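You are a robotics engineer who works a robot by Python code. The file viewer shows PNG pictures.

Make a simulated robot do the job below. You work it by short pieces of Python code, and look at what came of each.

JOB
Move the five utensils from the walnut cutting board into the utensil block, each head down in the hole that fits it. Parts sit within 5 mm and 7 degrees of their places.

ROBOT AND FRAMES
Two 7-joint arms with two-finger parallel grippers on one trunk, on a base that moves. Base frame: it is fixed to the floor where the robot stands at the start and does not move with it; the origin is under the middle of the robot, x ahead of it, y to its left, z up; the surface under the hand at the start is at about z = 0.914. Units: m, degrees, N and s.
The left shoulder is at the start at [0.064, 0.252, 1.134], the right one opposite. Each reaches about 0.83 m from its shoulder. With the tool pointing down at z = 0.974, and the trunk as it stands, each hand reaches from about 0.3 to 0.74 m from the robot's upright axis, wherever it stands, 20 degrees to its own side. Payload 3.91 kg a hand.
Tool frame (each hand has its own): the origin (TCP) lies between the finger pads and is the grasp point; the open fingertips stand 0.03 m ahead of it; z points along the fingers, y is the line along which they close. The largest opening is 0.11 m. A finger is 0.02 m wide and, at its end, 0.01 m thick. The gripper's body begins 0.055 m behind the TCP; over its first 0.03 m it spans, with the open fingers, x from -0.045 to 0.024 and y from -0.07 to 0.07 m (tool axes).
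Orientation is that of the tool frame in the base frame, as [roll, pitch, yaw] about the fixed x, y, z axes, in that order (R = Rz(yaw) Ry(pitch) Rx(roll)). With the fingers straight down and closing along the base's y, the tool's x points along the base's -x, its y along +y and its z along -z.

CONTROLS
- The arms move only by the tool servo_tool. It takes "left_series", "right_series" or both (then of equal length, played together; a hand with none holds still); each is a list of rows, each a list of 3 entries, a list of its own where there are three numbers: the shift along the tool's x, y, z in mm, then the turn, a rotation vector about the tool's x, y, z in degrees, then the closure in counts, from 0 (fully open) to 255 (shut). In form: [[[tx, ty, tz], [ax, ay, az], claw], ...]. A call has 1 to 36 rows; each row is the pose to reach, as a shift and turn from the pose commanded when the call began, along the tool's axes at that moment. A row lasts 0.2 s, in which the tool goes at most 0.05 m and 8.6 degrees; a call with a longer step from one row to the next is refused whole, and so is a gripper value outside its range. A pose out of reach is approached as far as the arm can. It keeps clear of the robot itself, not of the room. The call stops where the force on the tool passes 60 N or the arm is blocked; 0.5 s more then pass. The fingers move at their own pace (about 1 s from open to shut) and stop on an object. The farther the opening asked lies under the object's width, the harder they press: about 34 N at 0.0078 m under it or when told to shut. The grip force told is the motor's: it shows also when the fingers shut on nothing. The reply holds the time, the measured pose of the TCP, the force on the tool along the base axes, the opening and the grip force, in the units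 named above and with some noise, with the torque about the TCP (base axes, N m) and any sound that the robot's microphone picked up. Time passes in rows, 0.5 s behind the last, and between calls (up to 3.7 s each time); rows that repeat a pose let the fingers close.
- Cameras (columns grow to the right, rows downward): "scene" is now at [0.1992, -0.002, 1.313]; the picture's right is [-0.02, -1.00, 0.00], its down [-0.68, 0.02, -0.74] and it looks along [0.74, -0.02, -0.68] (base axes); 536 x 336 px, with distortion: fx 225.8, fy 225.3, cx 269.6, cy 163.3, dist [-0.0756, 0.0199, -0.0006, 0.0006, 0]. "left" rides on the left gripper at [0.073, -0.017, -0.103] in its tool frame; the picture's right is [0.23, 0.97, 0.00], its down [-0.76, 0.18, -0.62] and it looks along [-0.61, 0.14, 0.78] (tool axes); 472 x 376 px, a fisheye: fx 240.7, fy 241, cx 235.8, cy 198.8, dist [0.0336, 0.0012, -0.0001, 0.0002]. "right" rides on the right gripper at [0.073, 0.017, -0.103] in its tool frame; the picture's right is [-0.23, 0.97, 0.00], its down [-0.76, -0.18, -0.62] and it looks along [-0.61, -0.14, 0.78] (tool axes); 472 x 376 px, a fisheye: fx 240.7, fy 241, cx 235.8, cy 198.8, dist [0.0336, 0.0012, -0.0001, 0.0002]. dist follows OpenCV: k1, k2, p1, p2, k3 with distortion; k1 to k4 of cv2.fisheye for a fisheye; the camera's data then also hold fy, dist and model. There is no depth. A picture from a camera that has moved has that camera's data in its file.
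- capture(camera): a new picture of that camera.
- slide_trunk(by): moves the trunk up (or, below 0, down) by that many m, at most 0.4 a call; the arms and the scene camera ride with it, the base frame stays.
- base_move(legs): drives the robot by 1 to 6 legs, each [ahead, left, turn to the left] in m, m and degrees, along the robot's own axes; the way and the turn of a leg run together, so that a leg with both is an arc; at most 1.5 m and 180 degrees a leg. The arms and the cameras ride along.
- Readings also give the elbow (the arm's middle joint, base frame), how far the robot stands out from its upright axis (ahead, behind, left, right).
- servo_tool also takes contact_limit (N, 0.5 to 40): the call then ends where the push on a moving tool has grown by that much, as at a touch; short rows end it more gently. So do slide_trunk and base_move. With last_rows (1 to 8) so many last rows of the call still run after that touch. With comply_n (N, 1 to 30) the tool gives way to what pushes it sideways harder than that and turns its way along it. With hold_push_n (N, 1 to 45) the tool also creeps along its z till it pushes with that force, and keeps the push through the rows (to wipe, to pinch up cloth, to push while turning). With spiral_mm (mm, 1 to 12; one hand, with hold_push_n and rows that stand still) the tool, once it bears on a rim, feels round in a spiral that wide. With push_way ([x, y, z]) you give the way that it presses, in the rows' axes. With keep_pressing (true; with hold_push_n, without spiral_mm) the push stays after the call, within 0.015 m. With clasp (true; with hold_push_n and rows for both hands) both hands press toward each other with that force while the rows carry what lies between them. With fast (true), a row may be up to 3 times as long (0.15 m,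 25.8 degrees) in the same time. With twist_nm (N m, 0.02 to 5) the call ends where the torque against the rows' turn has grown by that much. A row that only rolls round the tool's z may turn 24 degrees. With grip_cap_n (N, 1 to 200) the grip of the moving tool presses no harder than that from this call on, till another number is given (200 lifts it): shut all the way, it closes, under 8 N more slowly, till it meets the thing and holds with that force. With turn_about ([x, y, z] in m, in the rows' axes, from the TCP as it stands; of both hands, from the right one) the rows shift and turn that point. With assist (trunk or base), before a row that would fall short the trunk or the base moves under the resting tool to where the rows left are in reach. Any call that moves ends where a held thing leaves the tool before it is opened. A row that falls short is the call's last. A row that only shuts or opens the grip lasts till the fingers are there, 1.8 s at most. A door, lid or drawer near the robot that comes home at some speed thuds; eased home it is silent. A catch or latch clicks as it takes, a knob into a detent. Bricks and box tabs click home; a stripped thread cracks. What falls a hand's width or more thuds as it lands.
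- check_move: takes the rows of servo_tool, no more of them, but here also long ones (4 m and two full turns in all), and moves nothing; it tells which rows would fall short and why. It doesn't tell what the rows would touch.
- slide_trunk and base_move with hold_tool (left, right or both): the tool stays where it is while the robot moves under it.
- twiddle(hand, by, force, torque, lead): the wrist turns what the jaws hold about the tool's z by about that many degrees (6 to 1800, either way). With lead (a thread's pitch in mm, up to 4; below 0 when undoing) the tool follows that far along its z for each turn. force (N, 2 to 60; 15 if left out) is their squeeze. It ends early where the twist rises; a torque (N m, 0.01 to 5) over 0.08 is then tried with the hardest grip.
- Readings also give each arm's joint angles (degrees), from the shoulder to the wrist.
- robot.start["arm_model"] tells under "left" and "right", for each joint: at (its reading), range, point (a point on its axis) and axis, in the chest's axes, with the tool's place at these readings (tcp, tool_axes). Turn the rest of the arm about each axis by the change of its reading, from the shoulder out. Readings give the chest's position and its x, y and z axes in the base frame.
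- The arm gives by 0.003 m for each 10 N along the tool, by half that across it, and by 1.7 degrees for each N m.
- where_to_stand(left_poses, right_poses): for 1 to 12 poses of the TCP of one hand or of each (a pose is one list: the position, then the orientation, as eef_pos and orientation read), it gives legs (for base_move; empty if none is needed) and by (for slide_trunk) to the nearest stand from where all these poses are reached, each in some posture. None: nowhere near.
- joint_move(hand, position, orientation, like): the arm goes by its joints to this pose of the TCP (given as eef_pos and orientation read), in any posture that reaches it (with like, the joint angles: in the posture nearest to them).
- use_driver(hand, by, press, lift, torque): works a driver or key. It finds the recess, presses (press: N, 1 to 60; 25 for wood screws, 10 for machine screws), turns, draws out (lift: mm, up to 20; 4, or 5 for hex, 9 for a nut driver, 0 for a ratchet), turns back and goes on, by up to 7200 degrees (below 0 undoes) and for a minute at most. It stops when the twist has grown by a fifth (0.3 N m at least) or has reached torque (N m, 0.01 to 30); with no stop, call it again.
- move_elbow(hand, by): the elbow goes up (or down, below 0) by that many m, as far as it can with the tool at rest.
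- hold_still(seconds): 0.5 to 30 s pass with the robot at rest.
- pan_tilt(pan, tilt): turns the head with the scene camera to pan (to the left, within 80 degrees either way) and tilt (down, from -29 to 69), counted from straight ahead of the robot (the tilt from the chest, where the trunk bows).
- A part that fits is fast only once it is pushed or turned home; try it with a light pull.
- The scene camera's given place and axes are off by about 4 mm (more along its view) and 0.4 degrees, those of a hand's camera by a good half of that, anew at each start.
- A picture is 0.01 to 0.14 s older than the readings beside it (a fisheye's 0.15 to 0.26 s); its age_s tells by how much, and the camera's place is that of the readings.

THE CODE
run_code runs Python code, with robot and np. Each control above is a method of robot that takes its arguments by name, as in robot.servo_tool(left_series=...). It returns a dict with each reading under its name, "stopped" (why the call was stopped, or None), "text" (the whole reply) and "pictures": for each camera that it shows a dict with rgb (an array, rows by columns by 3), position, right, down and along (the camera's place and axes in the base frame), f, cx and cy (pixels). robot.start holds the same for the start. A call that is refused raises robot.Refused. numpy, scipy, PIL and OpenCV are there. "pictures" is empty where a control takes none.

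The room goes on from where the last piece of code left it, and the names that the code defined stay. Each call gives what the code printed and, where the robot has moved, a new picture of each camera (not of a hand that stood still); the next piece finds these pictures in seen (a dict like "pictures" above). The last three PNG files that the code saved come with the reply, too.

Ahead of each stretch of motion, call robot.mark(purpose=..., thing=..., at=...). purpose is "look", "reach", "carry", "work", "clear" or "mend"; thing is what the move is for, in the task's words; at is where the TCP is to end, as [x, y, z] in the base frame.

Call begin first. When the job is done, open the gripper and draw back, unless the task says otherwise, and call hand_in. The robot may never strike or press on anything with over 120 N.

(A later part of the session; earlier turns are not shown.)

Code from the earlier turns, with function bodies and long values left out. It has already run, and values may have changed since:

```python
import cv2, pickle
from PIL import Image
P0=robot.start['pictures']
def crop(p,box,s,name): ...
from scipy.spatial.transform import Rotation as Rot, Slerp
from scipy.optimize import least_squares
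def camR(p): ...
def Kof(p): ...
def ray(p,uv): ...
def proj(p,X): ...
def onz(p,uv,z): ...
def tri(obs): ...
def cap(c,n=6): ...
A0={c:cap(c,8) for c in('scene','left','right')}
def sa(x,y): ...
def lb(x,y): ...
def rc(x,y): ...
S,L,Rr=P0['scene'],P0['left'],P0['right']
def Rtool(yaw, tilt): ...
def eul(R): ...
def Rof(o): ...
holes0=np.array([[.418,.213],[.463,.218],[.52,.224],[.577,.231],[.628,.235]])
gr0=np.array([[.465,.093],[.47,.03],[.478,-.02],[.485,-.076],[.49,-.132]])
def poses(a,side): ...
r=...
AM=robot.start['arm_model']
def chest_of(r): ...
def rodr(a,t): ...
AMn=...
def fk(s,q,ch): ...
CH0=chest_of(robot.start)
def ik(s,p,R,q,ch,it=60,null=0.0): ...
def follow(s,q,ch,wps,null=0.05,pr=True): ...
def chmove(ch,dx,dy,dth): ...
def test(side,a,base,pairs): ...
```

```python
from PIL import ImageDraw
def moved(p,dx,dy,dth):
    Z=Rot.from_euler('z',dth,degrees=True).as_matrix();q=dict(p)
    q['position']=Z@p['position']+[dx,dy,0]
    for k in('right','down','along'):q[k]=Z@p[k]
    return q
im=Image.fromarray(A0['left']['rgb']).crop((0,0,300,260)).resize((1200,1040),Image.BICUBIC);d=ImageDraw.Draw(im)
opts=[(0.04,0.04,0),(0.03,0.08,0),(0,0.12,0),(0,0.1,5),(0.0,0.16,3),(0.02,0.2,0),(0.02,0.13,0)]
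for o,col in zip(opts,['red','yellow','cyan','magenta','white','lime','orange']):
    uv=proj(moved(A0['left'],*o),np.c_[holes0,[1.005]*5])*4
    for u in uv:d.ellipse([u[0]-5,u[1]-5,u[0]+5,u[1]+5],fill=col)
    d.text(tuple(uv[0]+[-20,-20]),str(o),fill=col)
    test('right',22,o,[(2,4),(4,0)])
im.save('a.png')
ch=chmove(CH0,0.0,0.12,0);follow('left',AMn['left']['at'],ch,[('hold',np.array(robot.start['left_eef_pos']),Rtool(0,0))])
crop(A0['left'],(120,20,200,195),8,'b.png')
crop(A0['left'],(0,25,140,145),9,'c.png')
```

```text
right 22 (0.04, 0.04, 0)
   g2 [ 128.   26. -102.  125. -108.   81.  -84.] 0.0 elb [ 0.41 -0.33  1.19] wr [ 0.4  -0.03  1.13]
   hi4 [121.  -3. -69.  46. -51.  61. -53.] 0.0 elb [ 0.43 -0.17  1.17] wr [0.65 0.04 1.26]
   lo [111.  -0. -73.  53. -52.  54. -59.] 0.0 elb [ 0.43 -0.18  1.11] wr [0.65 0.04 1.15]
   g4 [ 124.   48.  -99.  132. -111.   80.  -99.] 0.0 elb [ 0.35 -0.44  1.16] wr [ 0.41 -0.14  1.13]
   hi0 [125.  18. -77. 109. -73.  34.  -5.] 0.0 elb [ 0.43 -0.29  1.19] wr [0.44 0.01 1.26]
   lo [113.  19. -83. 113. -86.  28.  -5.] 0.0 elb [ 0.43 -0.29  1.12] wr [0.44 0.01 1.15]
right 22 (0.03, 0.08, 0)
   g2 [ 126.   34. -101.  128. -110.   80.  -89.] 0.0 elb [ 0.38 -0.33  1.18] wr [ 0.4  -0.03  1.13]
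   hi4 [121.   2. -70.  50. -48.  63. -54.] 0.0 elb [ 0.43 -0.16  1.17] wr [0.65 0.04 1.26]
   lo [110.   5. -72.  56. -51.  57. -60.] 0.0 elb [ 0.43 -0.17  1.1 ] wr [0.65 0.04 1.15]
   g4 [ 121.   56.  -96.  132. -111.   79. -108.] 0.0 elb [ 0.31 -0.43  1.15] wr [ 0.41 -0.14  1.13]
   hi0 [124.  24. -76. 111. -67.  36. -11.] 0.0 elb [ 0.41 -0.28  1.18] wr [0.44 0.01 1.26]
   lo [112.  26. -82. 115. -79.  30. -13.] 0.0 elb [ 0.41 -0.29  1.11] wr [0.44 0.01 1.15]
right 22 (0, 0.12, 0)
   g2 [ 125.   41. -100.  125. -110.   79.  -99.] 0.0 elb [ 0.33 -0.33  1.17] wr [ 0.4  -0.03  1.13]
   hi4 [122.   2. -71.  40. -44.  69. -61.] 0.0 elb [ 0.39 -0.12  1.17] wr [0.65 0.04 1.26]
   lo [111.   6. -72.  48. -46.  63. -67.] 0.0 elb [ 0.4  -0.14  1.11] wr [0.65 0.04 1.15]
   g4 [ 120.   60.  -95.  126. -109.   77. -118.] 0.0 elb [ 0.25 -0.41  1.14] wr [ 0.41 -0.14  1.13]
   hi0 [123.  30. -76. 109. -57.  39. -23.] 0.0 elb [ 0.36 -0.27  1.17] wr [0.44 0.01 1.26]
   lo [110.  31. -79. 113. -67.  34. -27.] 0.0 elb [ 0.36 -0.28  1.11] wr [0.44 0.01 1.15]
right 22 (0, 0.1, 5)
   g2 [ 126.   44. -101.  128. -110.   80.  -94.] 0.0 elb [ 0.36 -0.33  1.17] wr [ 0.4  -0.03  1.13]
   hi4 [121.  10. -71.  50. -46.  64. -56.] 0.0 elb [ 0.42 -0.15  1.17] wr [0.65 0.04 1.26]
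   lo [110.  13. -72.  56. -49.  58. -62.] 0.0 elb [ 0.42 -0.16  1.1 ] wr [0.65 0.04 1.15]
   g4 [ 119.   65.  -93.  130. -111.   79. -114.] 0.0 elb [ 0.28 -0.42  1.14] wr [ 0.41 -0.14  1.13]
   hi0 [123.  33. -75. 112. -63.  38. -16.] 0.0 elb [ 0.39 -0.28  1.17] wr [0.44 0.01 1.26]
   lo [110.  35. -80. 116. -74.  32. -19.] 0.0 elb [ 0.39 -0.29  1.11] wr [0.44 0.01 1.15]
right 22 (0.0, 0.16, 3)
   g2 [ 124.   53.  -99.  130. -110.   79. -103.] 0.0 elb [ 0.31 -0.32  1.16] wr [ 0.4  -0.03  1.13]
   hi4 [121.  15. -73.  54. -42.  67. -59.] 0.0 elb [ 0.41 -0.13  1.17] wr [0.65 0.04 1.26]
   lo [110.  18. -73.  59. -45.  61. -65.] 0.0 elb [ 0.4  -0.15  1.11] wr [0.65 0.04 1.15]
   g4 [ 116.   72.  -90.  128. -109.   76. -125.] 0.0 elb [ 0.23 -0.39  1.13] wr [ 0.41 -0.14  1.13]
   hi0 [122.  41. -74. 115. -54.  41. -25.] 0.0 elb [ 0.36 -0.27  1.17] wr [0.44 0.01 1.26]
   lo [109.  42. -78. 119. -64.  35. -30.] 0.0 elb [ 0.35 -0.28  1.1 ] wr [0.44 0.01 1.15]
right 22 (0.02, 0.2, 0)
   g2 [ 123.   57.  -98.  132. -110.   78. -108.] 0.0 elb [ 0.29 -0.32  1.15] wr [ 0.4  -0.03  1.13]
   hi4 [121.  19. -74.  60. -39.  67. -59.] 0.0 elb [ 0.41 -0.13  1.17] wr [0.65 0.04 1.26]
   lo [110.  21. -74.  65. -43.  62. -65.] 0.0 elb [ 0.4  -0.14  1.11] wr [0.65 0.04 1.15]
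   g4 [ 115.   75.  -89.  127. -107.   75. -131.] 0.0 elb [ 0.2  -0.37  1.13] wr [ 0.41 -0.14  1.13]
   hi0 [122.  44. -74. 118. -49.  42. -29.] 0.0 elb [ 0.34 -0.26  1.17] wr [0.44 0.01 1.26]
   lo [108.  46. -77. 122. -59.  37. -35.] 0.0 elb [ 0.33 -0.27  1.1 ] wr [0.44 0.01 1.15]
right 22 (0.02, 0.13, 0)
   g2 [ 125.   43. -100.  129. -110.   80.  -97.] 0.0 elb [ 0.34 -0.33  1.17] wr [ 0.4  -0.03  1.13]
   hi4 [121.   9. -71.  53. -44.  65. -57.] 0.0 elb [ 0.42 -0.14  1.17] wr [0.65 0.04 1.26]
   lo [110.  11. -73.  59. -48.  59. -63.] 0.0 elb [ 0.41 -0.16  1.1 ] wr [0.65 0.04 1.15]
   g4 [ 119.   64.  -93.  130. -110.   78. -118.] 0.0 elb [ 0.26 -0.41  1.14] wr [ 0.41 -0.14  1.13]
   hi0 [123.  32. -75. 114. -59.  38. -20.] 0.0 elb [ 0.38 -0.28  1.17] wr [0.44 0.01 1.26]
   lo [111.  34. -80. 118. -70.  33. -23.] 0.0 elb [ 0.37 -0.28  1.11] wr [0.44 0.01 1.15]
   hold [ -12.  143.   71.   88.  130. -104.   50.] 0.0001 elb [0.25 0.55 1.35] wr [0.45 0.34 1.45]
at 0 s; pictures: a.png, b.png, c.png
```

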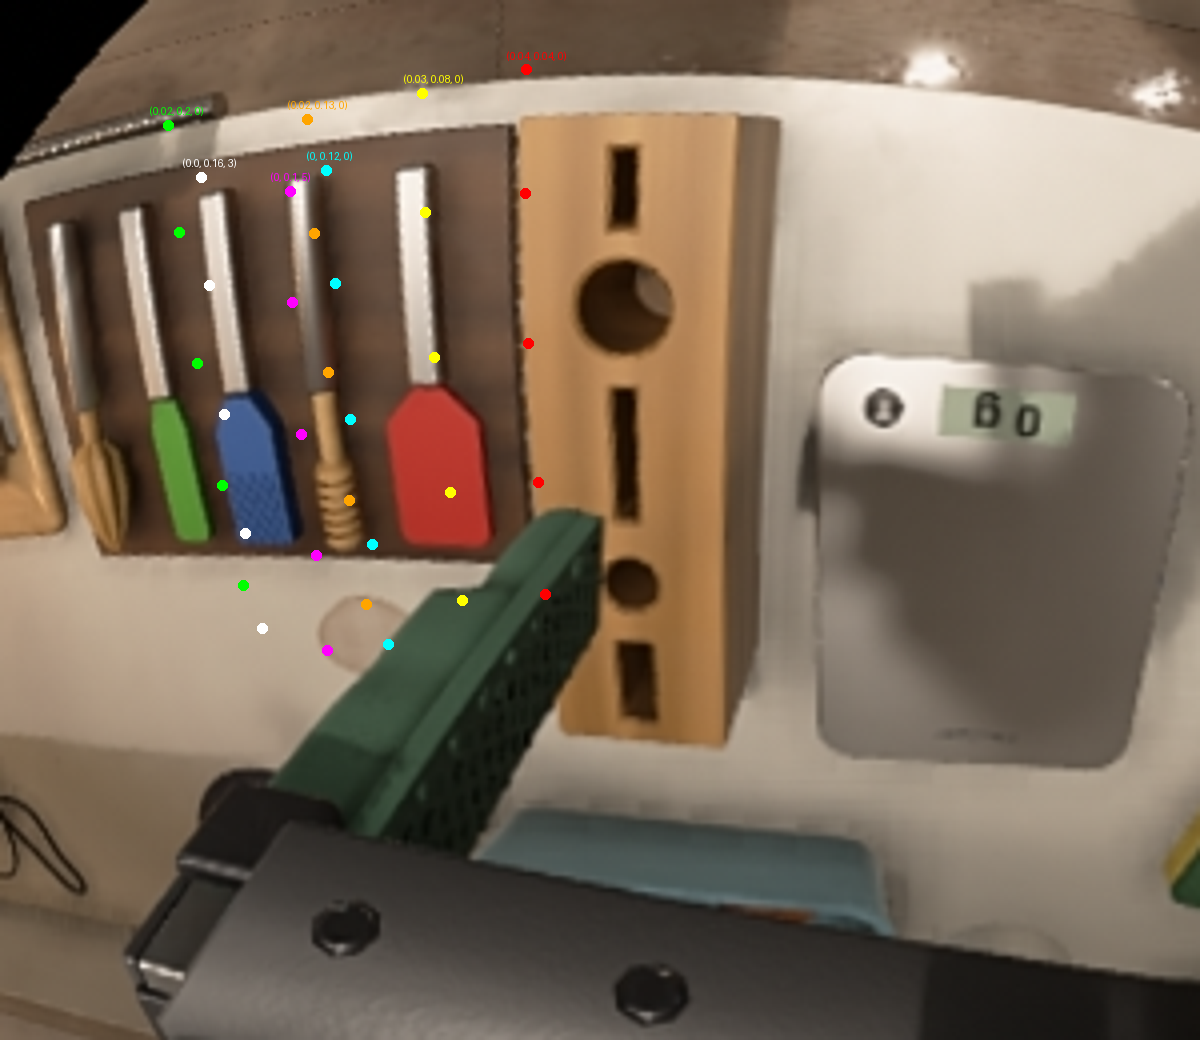

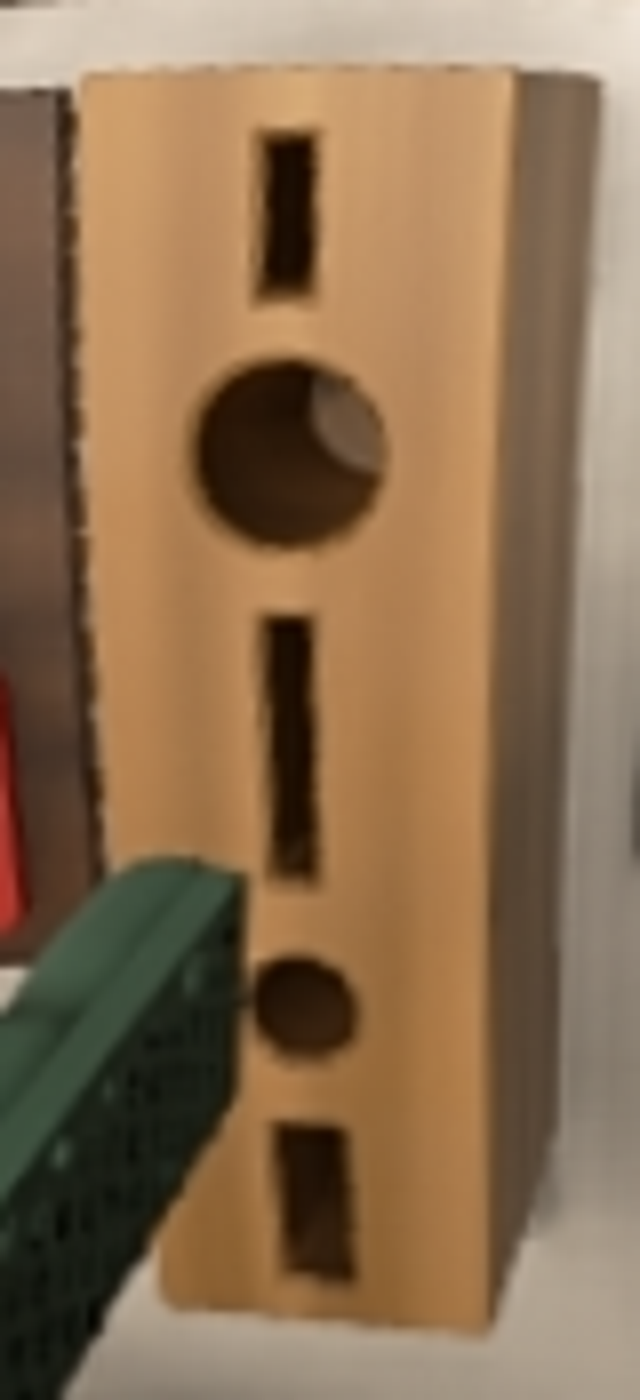

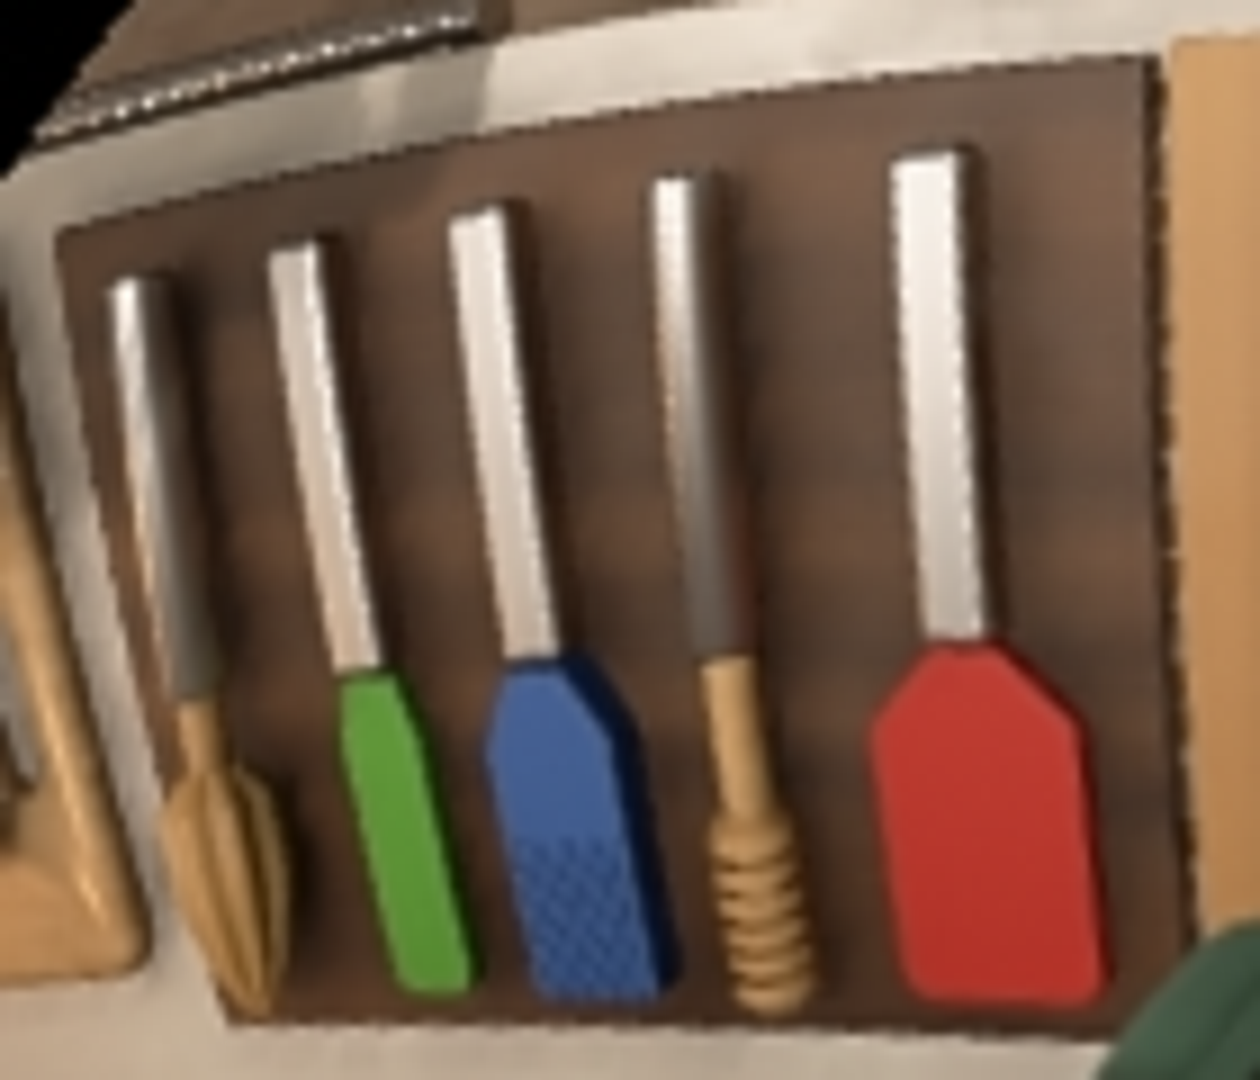

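```python
robot.mark(purpose='reach',thing='blue brush on the walnut cutting board',at=[0.382,0.113,1.231])
r=robot.base_move(legs=[[0.02,0.17,0]]);print(r['text']);last=r
A1={c:cap(c,8) for c in('scene','left','right')}
for c in A1: print(c,A1[c]['position'],A1[c]['along'])
```

```text
time_s: 2.2
left_eef_pos: [0.4753, 0.5048, 1.2566]
left_orientation: [179.8, 0.1, 179.9]
left_force: [-1.0, -0.5, 0.3]
left_ft_torque: [0.0, 0.0, 0.04]
left_grip_width: 0.1101
left_grasp_force: 0.1
left_joint angles: [1.7, 135.5, 49.3, 86.9, 130.6, -103.6, 31.1]
left_elbow: [0.2083, 0.6414, 1.3558]
right_eef_pos: [0.3806, 0.1117, 1.231]
right_orientation: [179.9, 0.1, 179.8]
right_force: [-0.2, -0.4, -0.7]
right_ft_torque: [0.01, 0.02, -0.01]
right_grip_width: 0.11
right_grasp_force: 0.0
right_joint angles: [140.7, 18.1, -64.9, 100.2, -59.1, 115.2, -85.5]
right_elbow: [0.3752, -0.1601, 1.2792]
trunk travel left (down, up): [-0.398, 0.116]
robot x, y, heading: [0.0197, 0.1703, -0.2]
stands out: [0.504, 0.292, 0.548, 0.399]
chest position: [0.0669, 0.1697, 1.1441]
chest axes: [[0.8912, -0.0012, -0.4537], [0.0018, 1.0, 0.0009], [0.4537, -0.0016, 0.8912]]
head pan, tilt: [-1.4, 42.5]
scene [0.2189 0.167  1.313 ] [ 0.7375 -0.0181 -0.6751]
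left [0.4003 0.4892 1.3601] [ 0.6079  0.1428 -0.7811]
right [0.3077 0.1303 1.3347] [ 0.6062 -0.1426 -0.7825]
at 2 s; pictures: scene, right, left
```

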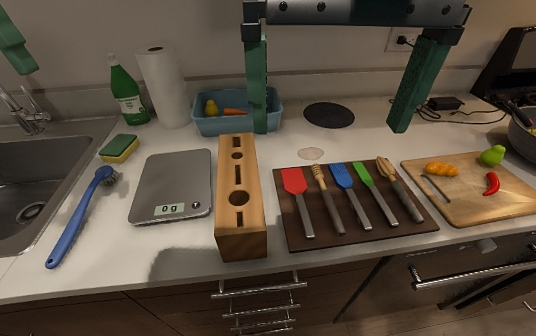

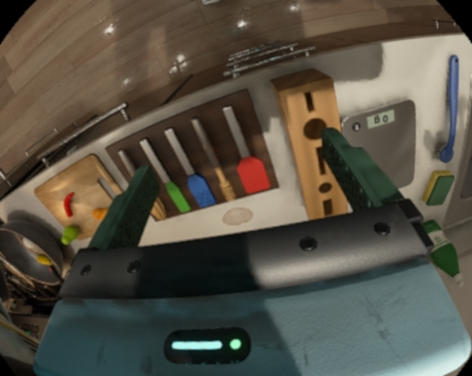

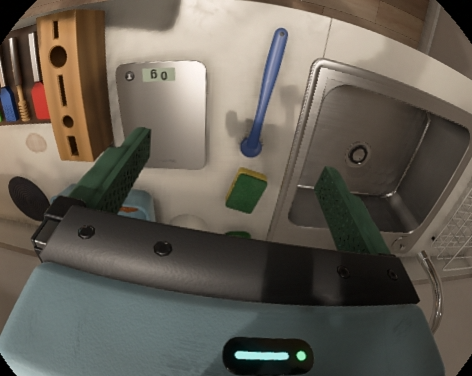

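```python
from scipy.ndimage import map_coordinates
CAMS=['scene','left','right']
VIEWS=[]
def addview(c,p,name):
    p['cam']=c;p['name']=name;VIEWS.append(p)
    for k in range(6):
        PAR[f'v_{name}_{k}']=0.;PRI[f'v_{name}_{k}']=(0,0.0007 if k<3 else np.radians(0.08))
PAR={};PRI={}
for c in CAMS:
    for k in range(6):
        PAR[f'm_{c}_{k}']=0.;s=1 if c=='scene' else .6
        PRI[f'm_{c}_{k}']=(0,s*([.003,.003,.005][k] if k<3 else np.radians(.35)))
for c in CAMS: addview(c,A0[c],c+'0');addview(c,A1[c],c+'1')
def corr(p,P=None):
    P=P or PAR;c=p['cam'];m=np.array([P[f'm_{c}_{k}']+P.get(f'v_{p.get("name")}_{k}',0) for k in range(6)])
    R=camR(p);q=dict(p);q['position']=p['position']+R@m[:3];R2=R@cv2.Rodrigues(m[3:])[0]
    q['right'],q['down'],q['along']=R2.T;return q
def setp(**k):
    for n,v in k.items():PAR[n]=v[0];PRI[n]=v
setp(bx=(.526,.05),by=(.224,.05),byaw=(np.radians(6.2),.2),bz=(1.005,.02),bl=(.134,.02),bw=(.039,.01),cz=(.914,.001),
 h0=(-.108,.02),h1=(-.0635,.02),h2=(-.006,.02),h3=(.0517,.02),h4=(.103,.02),l0=(.015,.01),w0=(.005,.01),r1=(.0195,.01),l2=(.026,.01),w2=(.005,.01),r3=(.012,.01),l4=(.02,.01),w4=(.008,.01),
 dx=(.53,.05),dy=(-.012,.05),dyaw=(np.radians(6.2),.2),dz=(.922,.01),dl=(.109,.02),dw=(.153,.02))
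def fr(x,y,yaw):
    c,s=np.cos(yaw),np.sin(yaw);return lambda a:np.array(a,float).reshape(-1,3)@np.array([[c,s,0],[-s,c,0],[0,0,1]])+[x,y,0]
def seg(a,b,n,m=0.12):
    a=np.array(a,float);b=np.array(b,float);t=np.linspace(m,1-m,n)[:,None] if n>1 else np.array([[.5]])
    X=a+(b-a)*t;return X,X+(b-a)/np.linalg.norm(b-a)*1e-3
def circ(x,r,z,n):
    t=np.linspace(0,2*np.pi,n,endpoint=False);f=lambda t:np.c_[x+r*np.cos(t),r*np.sin(t),np.full(n,z)];return f(t),f(t+.02)
def rect(x,l,w,z,nl,nw,m=.2):
    c=[(x-l,-w,z),(x+l,-w,z),(x+l,w,z),(x-l,w,z)];return [seg(c[i],c[(i+1)%4],[nl,nw][i%2],m) for i in range(4)]
def m_block(P):
    z=P['bz'];E=rect(0,P['bl'],P['bw'],z,14,6,.1)
    E+=rect(P['h0'],P['l0'],P['w0'],z,4,1)+rect(P['h2'],P['l2'],P['w2'],z,6,1)+rect(P['h4'],P['l4'],P['w4'],z,4,1)+[circ(P['h1'],P['r1'],z,16),circ(P['h3'],P['r3'],z,10)]
    f=fr(P['bx'],P['by'],P['byaw']);return f(np.vstack([e[0] for e in E])),f(np.vstack([e[1] for e in E]))
def m_bfront(P):
    l,w,z,c=P['bl'],P['bw'],P['bz'],P['cz'];E=[seg((-l,-w,c),(-l,w,c),6)]
    f=fr(P['bx'],P['by'],P['byaw']);return f(np.vstack([e[0] for e in E])),f(np.vstack([e[1] for e in E]))
def m_board(P):
    E=rect(0,P['dl'],P['dw'],P['dz'],10,14,.05)
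    f=fr(P['dx'],P['dy'],P['dyaw']);return f(np.vstack([e[0] for e in E])),f(np.vstack([e[1] for e in E]))
MOD=dict(block=m_block,bfront=m_bfront,board=m_board)
def green_mask(p):
    im=p['rgb'].astype(float);return ((im[...,1]>im[...,0]*1.12+1)&(im[...,2]>im[...,0]*.8)&(im[...,2]<im[...,1]))
def find_edges(p,mod,rng=3,thr=6,mask=True):
    q=corr(p);a=MOD[mod](PAR) if MOD[mod].__code__.co_argcount==1 else MOD[mod](PAR,q['position']);u=proj(q,a[0]);t=proj(q,a[1])-u;t/=np.linalg.norm(t,axis=1)[:,None];n=np.c_[-t[:,1],t[:,0]]
    s=np.arange(-rng-1,rng+1.01,.1);im=p.get('rgbf',p['rgb']).astype(float);H,W=im.shape[:2];out=[]
    gm=cv2.dilate(cv2.morphologyEx(green_mask(p).astype(np.uint8),cv2.MORPH_OPEN,np.ones((2,2))),np.ones((7,7)))
    pts=u[:,None,None,:]+s[None,:,None,None]*n[:,None,None,:]+np.array([-1,-.5,0,.5,1])[None,None,:,None]*t[:,None,None,:]
    prof=np.stack([map_coordinates(im[...,c],[pts[...,1],pts[...,0]],order=3,mode='nearest').mean(2) for c in range(3)],-1)
    for i in range(len(u)):
        if not(3<u[i,0]<W-4 and 3<u[i,1]<H-4):continue
        if mask and gm[int(u[i,1]),int(u[i,0])]:continue
        if p['cam']=='right' and u[i,1]>np.interp(u[i,0],[70,160,250,330,410],[250,244,229,216,196])-4:continue
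        if p['cam']!='scene' and np.hypot(u[i,0]-236,u[i,1]-199)>268:continue
        g=np.linalg.norm(prof[i,14:]-prof[i,:-14],axis=1);ss=s[7:-7];k=np.argmax(g*np.exp(-.5*(ss/(rng*1.0))**2))
        while 0<k<len(g)-1 and max(g[k-1],g[k+1])>g[k]:k+=1 if g[k+1]>g[k-1] else -1
        if g[k]<thr*2 or k in(0,len(g)-1):continue
        out.append((i,*(u[i]+ss[k]*n[i]),*n[i]))
    return np.array(out).reshape(-1,5)
OBS={}
def solve(free,keys=None,extra=None,sig=.3):
    keys=keys or list(OBS);V={p['name']:p for p in VIEWS};x0=np.array([PAR[n] for n in free]);sc=np.array([PRI[n][1] for n in free]);mu=np.array([PRI[n][0] for n in free])
    def res(x,split=False):
        P=dict(PAR);P.update(zip(free,x));o=[];cq={};cm={}
        for(v,m) in keys:
            e=OBS[(v,m)]
            if v not in cq:cq[v]=corr(V[v],P)
            if MOD[m].__code__.co_argcount==1:
                if m not in cm:cm[m]=MOD[m](P)[0]
                X=cm[m]
            else:X=MOD[m](P,cq[v]['position'])[0]
            o.append(((proj(cq[v],X[e[:,0].astype(int)])-e[:,1:3])*e[:,3:5]).sum(1))
        if split:return o
        r=np.concatenate(o)/sig;r=np.sign(r)*np.sqrt(4*np.log1p(r*r/4))
        return np.r_[r,(x-mu)/sc,extra(P) if extra else []]
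    s=least_squares(lambda y:res(x0+y*1e-3),np.zeros(len(x0)),max_nfev=25);x=x0+s.x*1e-3;PAR.update(zip(free,x))
    sd=np.sqrt(np.diag(np.linalg.inv(s.jac.T@s.jac)))*1e-3
    return {k:(len(o),round(float(np.median(np.abs(o))*1.48),2)) for k,o in zip(keys,res(x,True)) if len(o)},dict(zip(free,sd))
def show(p,box,s,name=None,mods=(),pts=None):
    im=Image.fromarray(p['rgb']).crop(box);im=im.resize((im.width*s,im.height*s),Image.BICUBIC);d=ImageDraw.Draw(im);q=corr(p)
    def dot(u,col,r=1.5):
        x,y=(u[0]-box[0]+.5)*s-.5,(u[1]-box[1]+.5)*s-.5;d.ellipse([x-r,y-r,x+r,y+r],fill=col)
    for m in mods:
        X=MOD[m](PAR)[0] if MOD[m].__code__.co_argcount==1 else MOD[m](PAR,q['position'])[0]
        for e in OBS.get((p.get('name'),m),[]):dot(e[1:3],'yellow')
        for u in proj(q,X):dot(u,'cyan')
    if pts is not None:
        for u in proj(q,pts):dot(u,'magenta',2)
    if name:im.save(name)
    return im
def hcat(ims,name):
    o=Image.new('RGB',(sum(i.width for i in ims),max(i.height for i in ims)));x=0
    for i in ims:o.paste(i,(x,0));x+=i.width
    o.save(name)
def around(p,X,pad=8):
    u=proj(corr(p),X);return (int(u[:,0].min()-pad),int(u[:,1].min()-pad),int(u[:,0].max()+pad),int(u[:,1].max()+pad))
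# coarse start from hand-picked hole centres
picks={'scene0':[sa(200,474),sa(238,375),sa(274,267),sa(306,179),sa(329,116)],'left0':[lb(936,190),lb(937,369),lb(937,592),lb(949,785),lb(955,932)],'right0':[rc(1154,215),rc(1151,337),rc(1144,481),rc(1131,604)],
 'scene1':[(240,219),(238.5,197.5),(237.5,174),(236.7,155),(236.3,142)],'left1':[(55,29),(58,56),(62,90.5),(67.5,121),(72.5,145)]}
V={p['name']:p for p in VIEWS}
def holes(P=None):
    P=P or PAR;return fr(P['bx'],P['by'],P['byaw'])([[P[f'h{i}'],0,P['bz']] for i in range(5)])
free=[n for n in PAR if n[:2]=='m_']+['bx','by','byaw','bz']
def rs(x):
    P=dict(PAR);P.update(zip(free,x));H=holes(P)
    return np.r_[np.concatenate([(proj(corr(V[v],P),H[:len(u)])-u).ravel() for v,u in picks.items()])/.5,[(P[n]-PRI[n][0])/PRI[n][1] for n in free]]
s=least_squares(rs,[PAR[n] for n in free]);PAR.update(zip(free,s.x));print(s.x,np.abs(s.fun).max())
free=[n for n in PAR if n[0]!='d']
for rng in(2.5,1.5,1.2):
    for p in VIEWS:
        OBS[(p['name'],'block')]=find_edges(p,'block',rng)
        if p['cam']!='left':OBS[(p['name'],'bfront')]=find_edges(p,'bfront',rng)
    st,sd=solve(free)
print(st)
for n in free:
    if n[0]!='v':print(n,round(PAR[n],4),round(sd[n],4),end=' | ')
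ims=[show(p,around(p,np.r_[m_block(PAR)[0],m_bfront(PAR)[0]]),6,None,['block','bfront']) for p in VIEWS]
hcat(ims[:3],'a.png');hcat(ims[3:],'b.png')
```

```text
[-0.0044  0.0043 -0.0042  0.0066 -0.0023 -0.0007 -0.0018 -0.0004  0.0009 -0.0083  0.0064 -0.0029  0.0004  0.0016 -0.0008 -0.0026  0.001   0.0022  0.5261
  0.2272  0.1109  1.0081] 5.066379373406221
{('scene0', 'block'): (93, 0.18), ('scene0', 'bfront'): (6, 0.16), ('scene1', 'block'): (94, 0.16), ('scene1', 'bfront'): (6, 0.08), ('left0', 'block'): (93, 0.43), ('left1', 'block'): (99, 0.27), ('right0', 'block'): (78, 0.28), ('right0', 'bfront'): (6, 0.03), ('right1', 'block'): (77, 0.2), ('right1', 'bfront'): (6, 0.14)}
m_scene_0 -0.0012 0.0017 | m_scene_1 0.0046 0.0015 | m_scene_2 -0.0037 0.0019 | m_scene_3 0.0008 0.0023 | m_scene_4 -0.0022 0.0028 | m_scene_5 0.0008 0.003 | m_left_0 -0.0019 0.0015 | m_left_1 -0.0013 0.0014 | m_left_2 0.0034 0.0016 | m_left_3 -0.0001 0.0025 | m_left_4 -0.002 0.0025 | m_left_5 -0.0032 0.0024 | m_right_0 0.0017 0.0014 | m_right_1 0.0008 0.0013 | m_right_2 0.0012 0.0017 | m_right_3 -0.0001 0.0021 | m_right_4 -0.0016 0.0024 | m_right_5 -0.0015 0.0025 | bx 0.5226 0.0017 | by 0.2235 0.0014 | byaw 0.1111 0.0023 | bz 1.0073 0.001 | bl 0.1318 0.0005 | bw 0.0395 0.0001 | cz 0.9148 0.0009 | h0 -0.1054 0.0004 | h1 -0.0616 0.0003 | h2 -0.004 0.0003 | h3 0.0519 0.0003 | h4 0.0998 0.0004 | l0 0.0142 0.0002 | w0 0.0044 0.0001 | r1 0.0177 0.0001 | l2 0.0267 0.0002 | w2 0.0045 0.0001 | r3 0.0114 0.0001 | l4 0.0197 0.0003 | w4 0.0084 0.0001 |
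at 2 s; pictures: a.png, b.png
```

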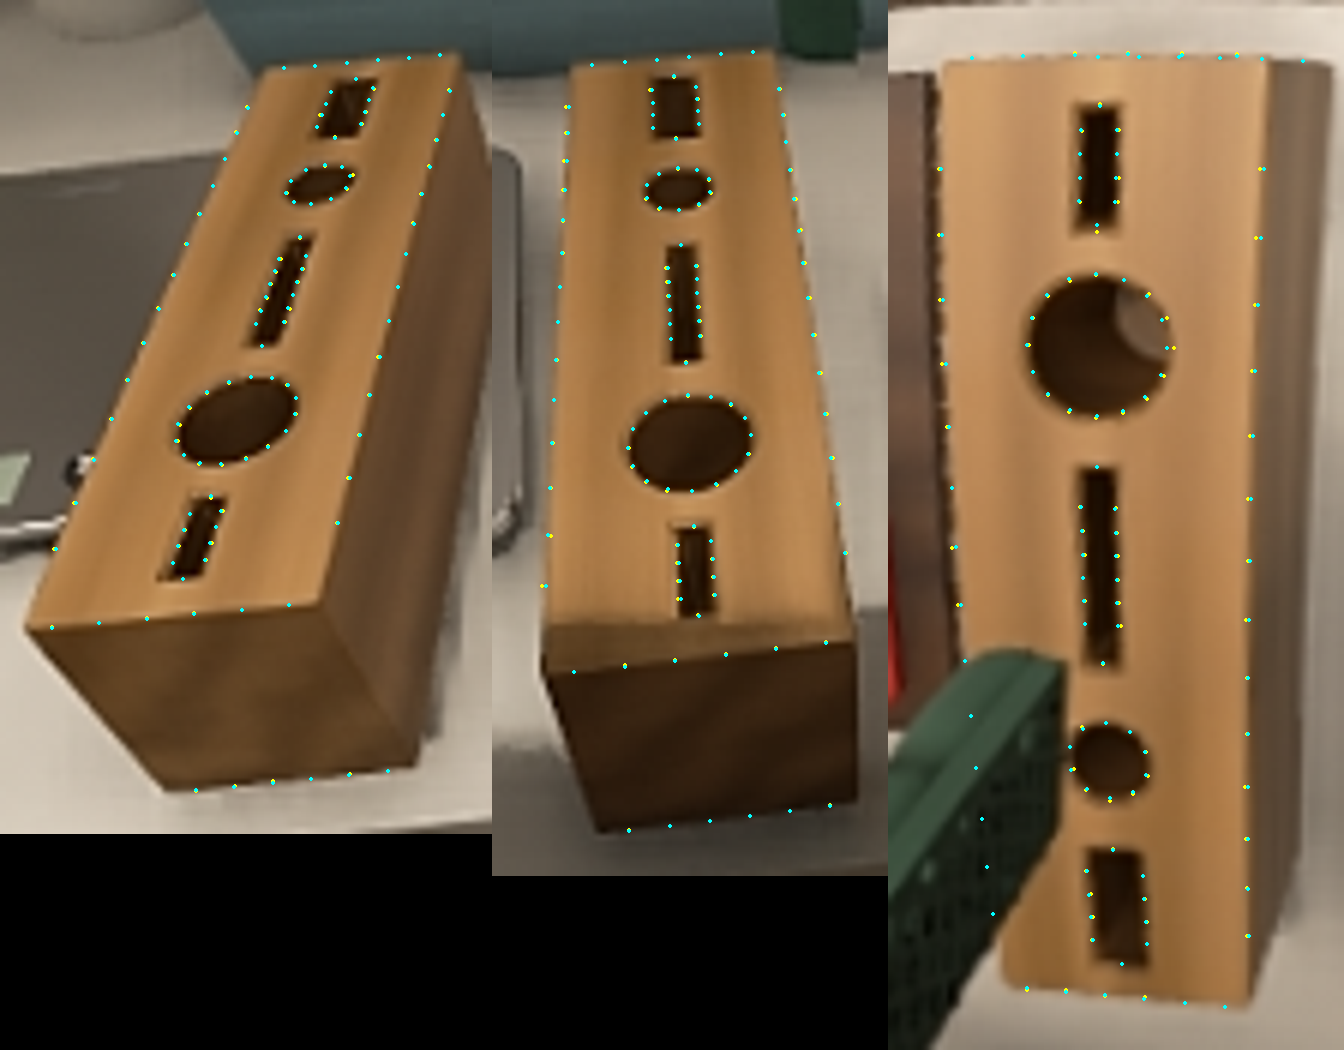

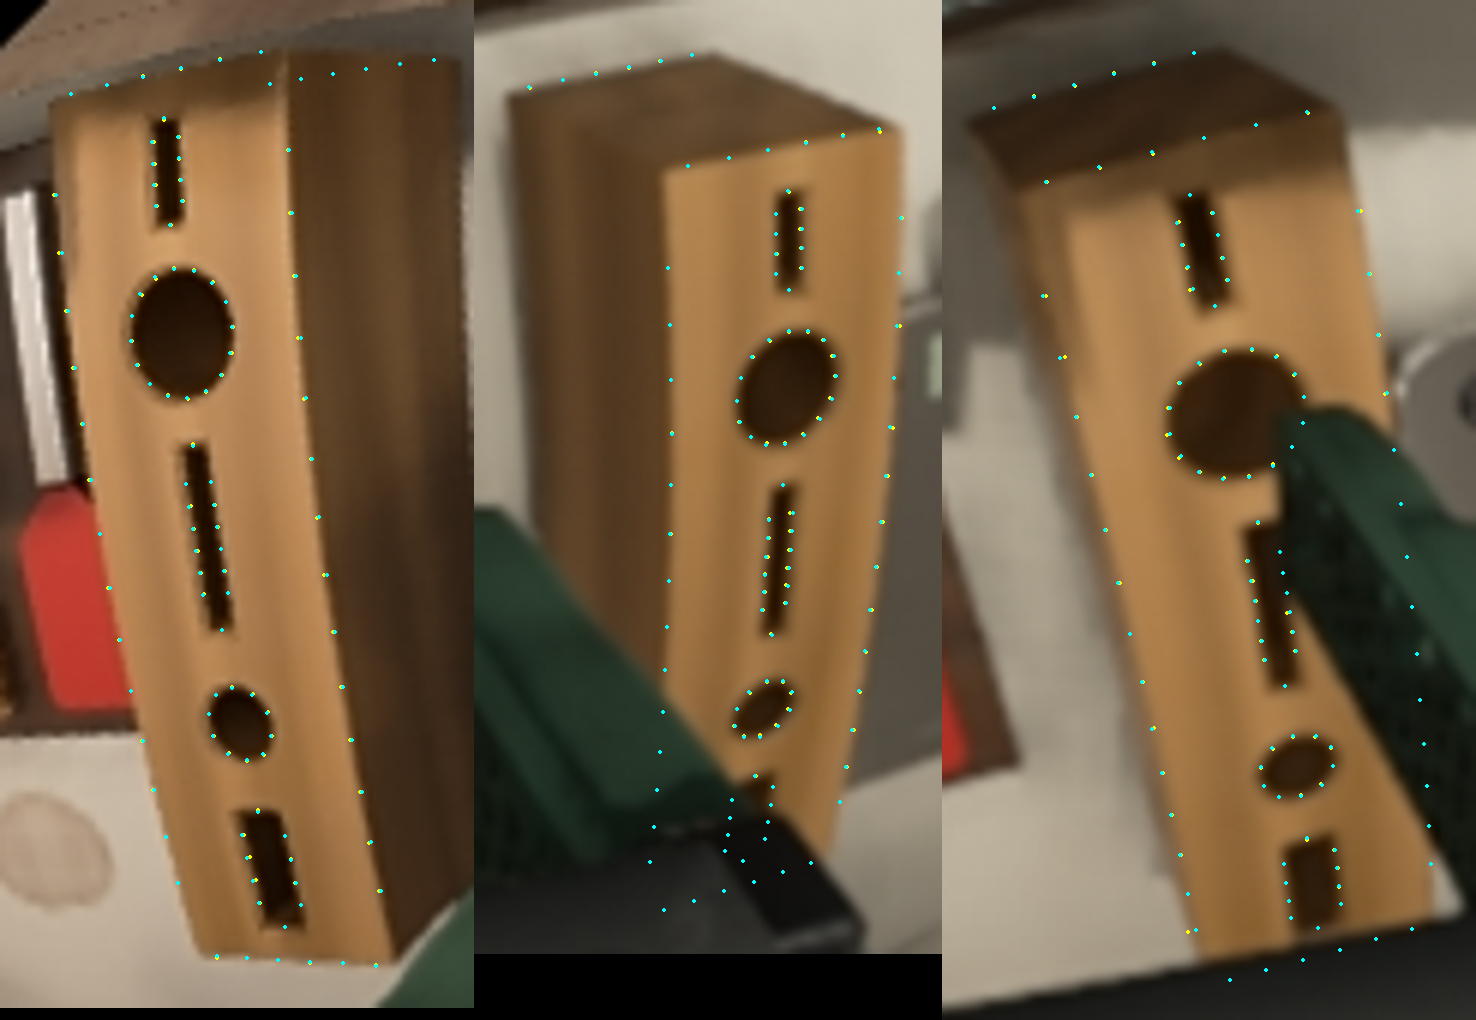

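```python
C={n:corr(p) for n,p in V.items()}
S,L,Rr=C['scene0'],C['left0'],C['right0']
T={}
for n,o in dict(
 brd_nr=[(S,sa(1277,543)),(L,lb(39,215)),(Rr,rc(17,374))],
 brd_fr=[(S,sa(1114,196)),(L,lb(154,741)),(Rr,rc(224,780))],
 brd_nl=[(S,sa(496,637)),(L,lb(760,97)),(Rr,rc(818,127))],
 red_end=[(S,sa(603,568)),(L,lb(617,163)),(Rr,rc(731,205))],
 red_neck=[(S,sa(606,371)),(L,lb(636,487))],
 red_tip=[(S,sa(611,242)),(L,lb(668,729))],
 blue_end=[(S,sa(899,535)),(L,lb(319,202)),(Rr,rc(421,293))],
 blue_neck=[(S,sa(862,344)),(L,lb(353,499)),(Rr,rc(490,535))],
 blue_tip=[(S,sa(839,220)),(L,lb(398,727)),(Rr,rc(541,695))],
 green_end=[(S,sa(1040,516)),(L,lb(197,226)),(Rr,rc(269,343))],
 green_neck=[(S,sa(985,333)),(L,lb(241,507)),(Rr,rc(356,570))],
 green_tip=[(S,sa(948,214)),(L,lb(293,722)),(Rr,rc(413,725))],
 dip_end=[(S,sa(759,557)),(L,lb(457,177)),(Rr,rc(571,245))],
 dip_neck=[(S,sa(740,352)),(L,lb(484,497)),(Rr,rc(626,497))],
 dip_tip=[(S,sa(732,230)),(L,lb(516,733))],
 rea_end=[(S,sa(1174,503)),(L,lb(95,245)),(Rr,rc(123,390))],
 rea_neck=[(S,sa(1099,312)),(L,lb(131,527)),(Rr,rc(225,622))],
 rea_tip=[(S,sa(1055,188)),(L,lb(171,736)),(Rr,rc(291,770))],
).items(): T[n],e=tri(o);print(n,T[n],e)
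c=(T['brd_fr']+T['brd_nl'])/2;PAR['dx'],PAR['dy'],PAR['dz']=c;d=T['brd_fr']-T['brd_nr'];PAR['dyaw']=np.arctan2(d[1],d[0]);PAR['dl']=np.linalg.norm(d)/2;PAR['dw']=np.linalg.norm(T['brd_nl']-T['brd_nr'])/2
for rng in(2,1.2):
    for p in VIEWS:
        if p['name']!='left1':OBS[(p['name'],'board')]=find_edges(p,'board',rng)
    st,sd=solve([n for n in PAR if n[0]=='d'],[k for k in OBS if k[1]=='board'])
print(st,{n:round(PAR[n],4) for n in PAR if n[0]=='d'})
for n,f in zip(('scene1','right1','scene0'),'abc'):show(V[n],around(V[n],m_board(PAR)[0]),8,f+'.png',['board'],np.array(list(T.values())))
```

```text
brd_nr [ 0.4385 -0.177   0.92  ] [array([-0.3, -0.1]), array([ 0. , -0.1]), array([-0.3,  0.1])]
brd_fr [ 0.6544 -0.1524  0.9207] [array([-0.1,  0.3]), array([-0.1, -0. ]), array([0.1, 0.4])]
brd_nl [0.4034 0.128  0.9221] [array([0.2, 0. ]), array([ 0., -0.]), array([0.2, 0. ])]
red_end [0.4245 0.0888 0.9347] [array([0.1, 0.2]), array([-0.1, -0. ]), array([0.2, 0.2])]
red_neck [0.5246 0.1004 0.9358] [array([ 0.2, -0.3]), array([ 0.3, -0.3])]
red_tip [0.6095 0.1099 0.9352] [array([ 0. , -0.1]), array([ 0.1, -0.1])]
blue_end [ 0.4377 -0.0243  0.9339] [array([-0. ,  0.2]), array([-0.1, -0. ]), array([0.1, 0.2])]
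blue_neck [ 0.5387 -0.0139  0.9352] [array([ 0.4, -0.3]), array([0.1, 0.1]), array([ 0.3, -0.5])]
blue_tip [ 0.6231 -0.0036  0.9361] [array([-0.1, -0.3]), array([ 0.2, -0.3]), array([-0.2,  0. ])]
green_end [ 0.4447 -0.0802  0.9336] [array([-0.1,  0.3]), array([-0.2,  0.1]), array([0.1, 0.2])]
green_neck [ 0.5452 -0.0693  0.9332] [array([-0.1, -0. ]), array([-0.,  0.]), array([-0.1, -0.1])]
green_tip [ 0.6309 -0.06    0.9313] [array([ 0., -0.]), array([-0. ,  0.1]), array([ 0. , -0.1])]
dip_end [0.4302 0.0301 0.9324] [array([-0.1,  0. ]), array([-0. ,  0.1]), array([-0.1, -0. ])]
dip_neck [0.5342 0.0411 0.9348] [array([0.4, 0.1]), array([0., 0.]), array([0.4, 0. ])]
dip_tip [0.6182 0.0494 0.9357] [array([ 0.3, -0.5]), array([ 0.5, -0.6])]
rea_end [ 0.4506 -0.1361  0.9308] [array([0.1, 0.5]), array([-0.3,  0.4]), array([ 0.3, -0.1])]
rea_neck [ 0.554  -0.1242  0.9376] [array([ 0.4, -0.4]), array([0.1, 0.1]), array([ 0.3, -0.5])]
rea_tip [ 0.6354 -0.1154  0.9438] [array([0.3, 0. ]), array([ 0.2, -0.4]), array([0.3, 0.5])]
{('scene0', 'board'): (47, 0.56), ('scene1', 'board'): (47, 0.47), ('left0', 'board'): (41, 0.83), ('right0', 'board'): (42, 0.2), ('right1', 'board'): (43, 0.42)} {'dx': np.float64(0.5291), 'dy': np.float64(-0.0124), 'dyaw': np.float64(0.11), 'dz': np.float64(0.9184), 'dl': np.float64(0.1115), 'dw': np.float64(0.1561)}
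at 2 s; pictures: a.png, b.png, c.png
```

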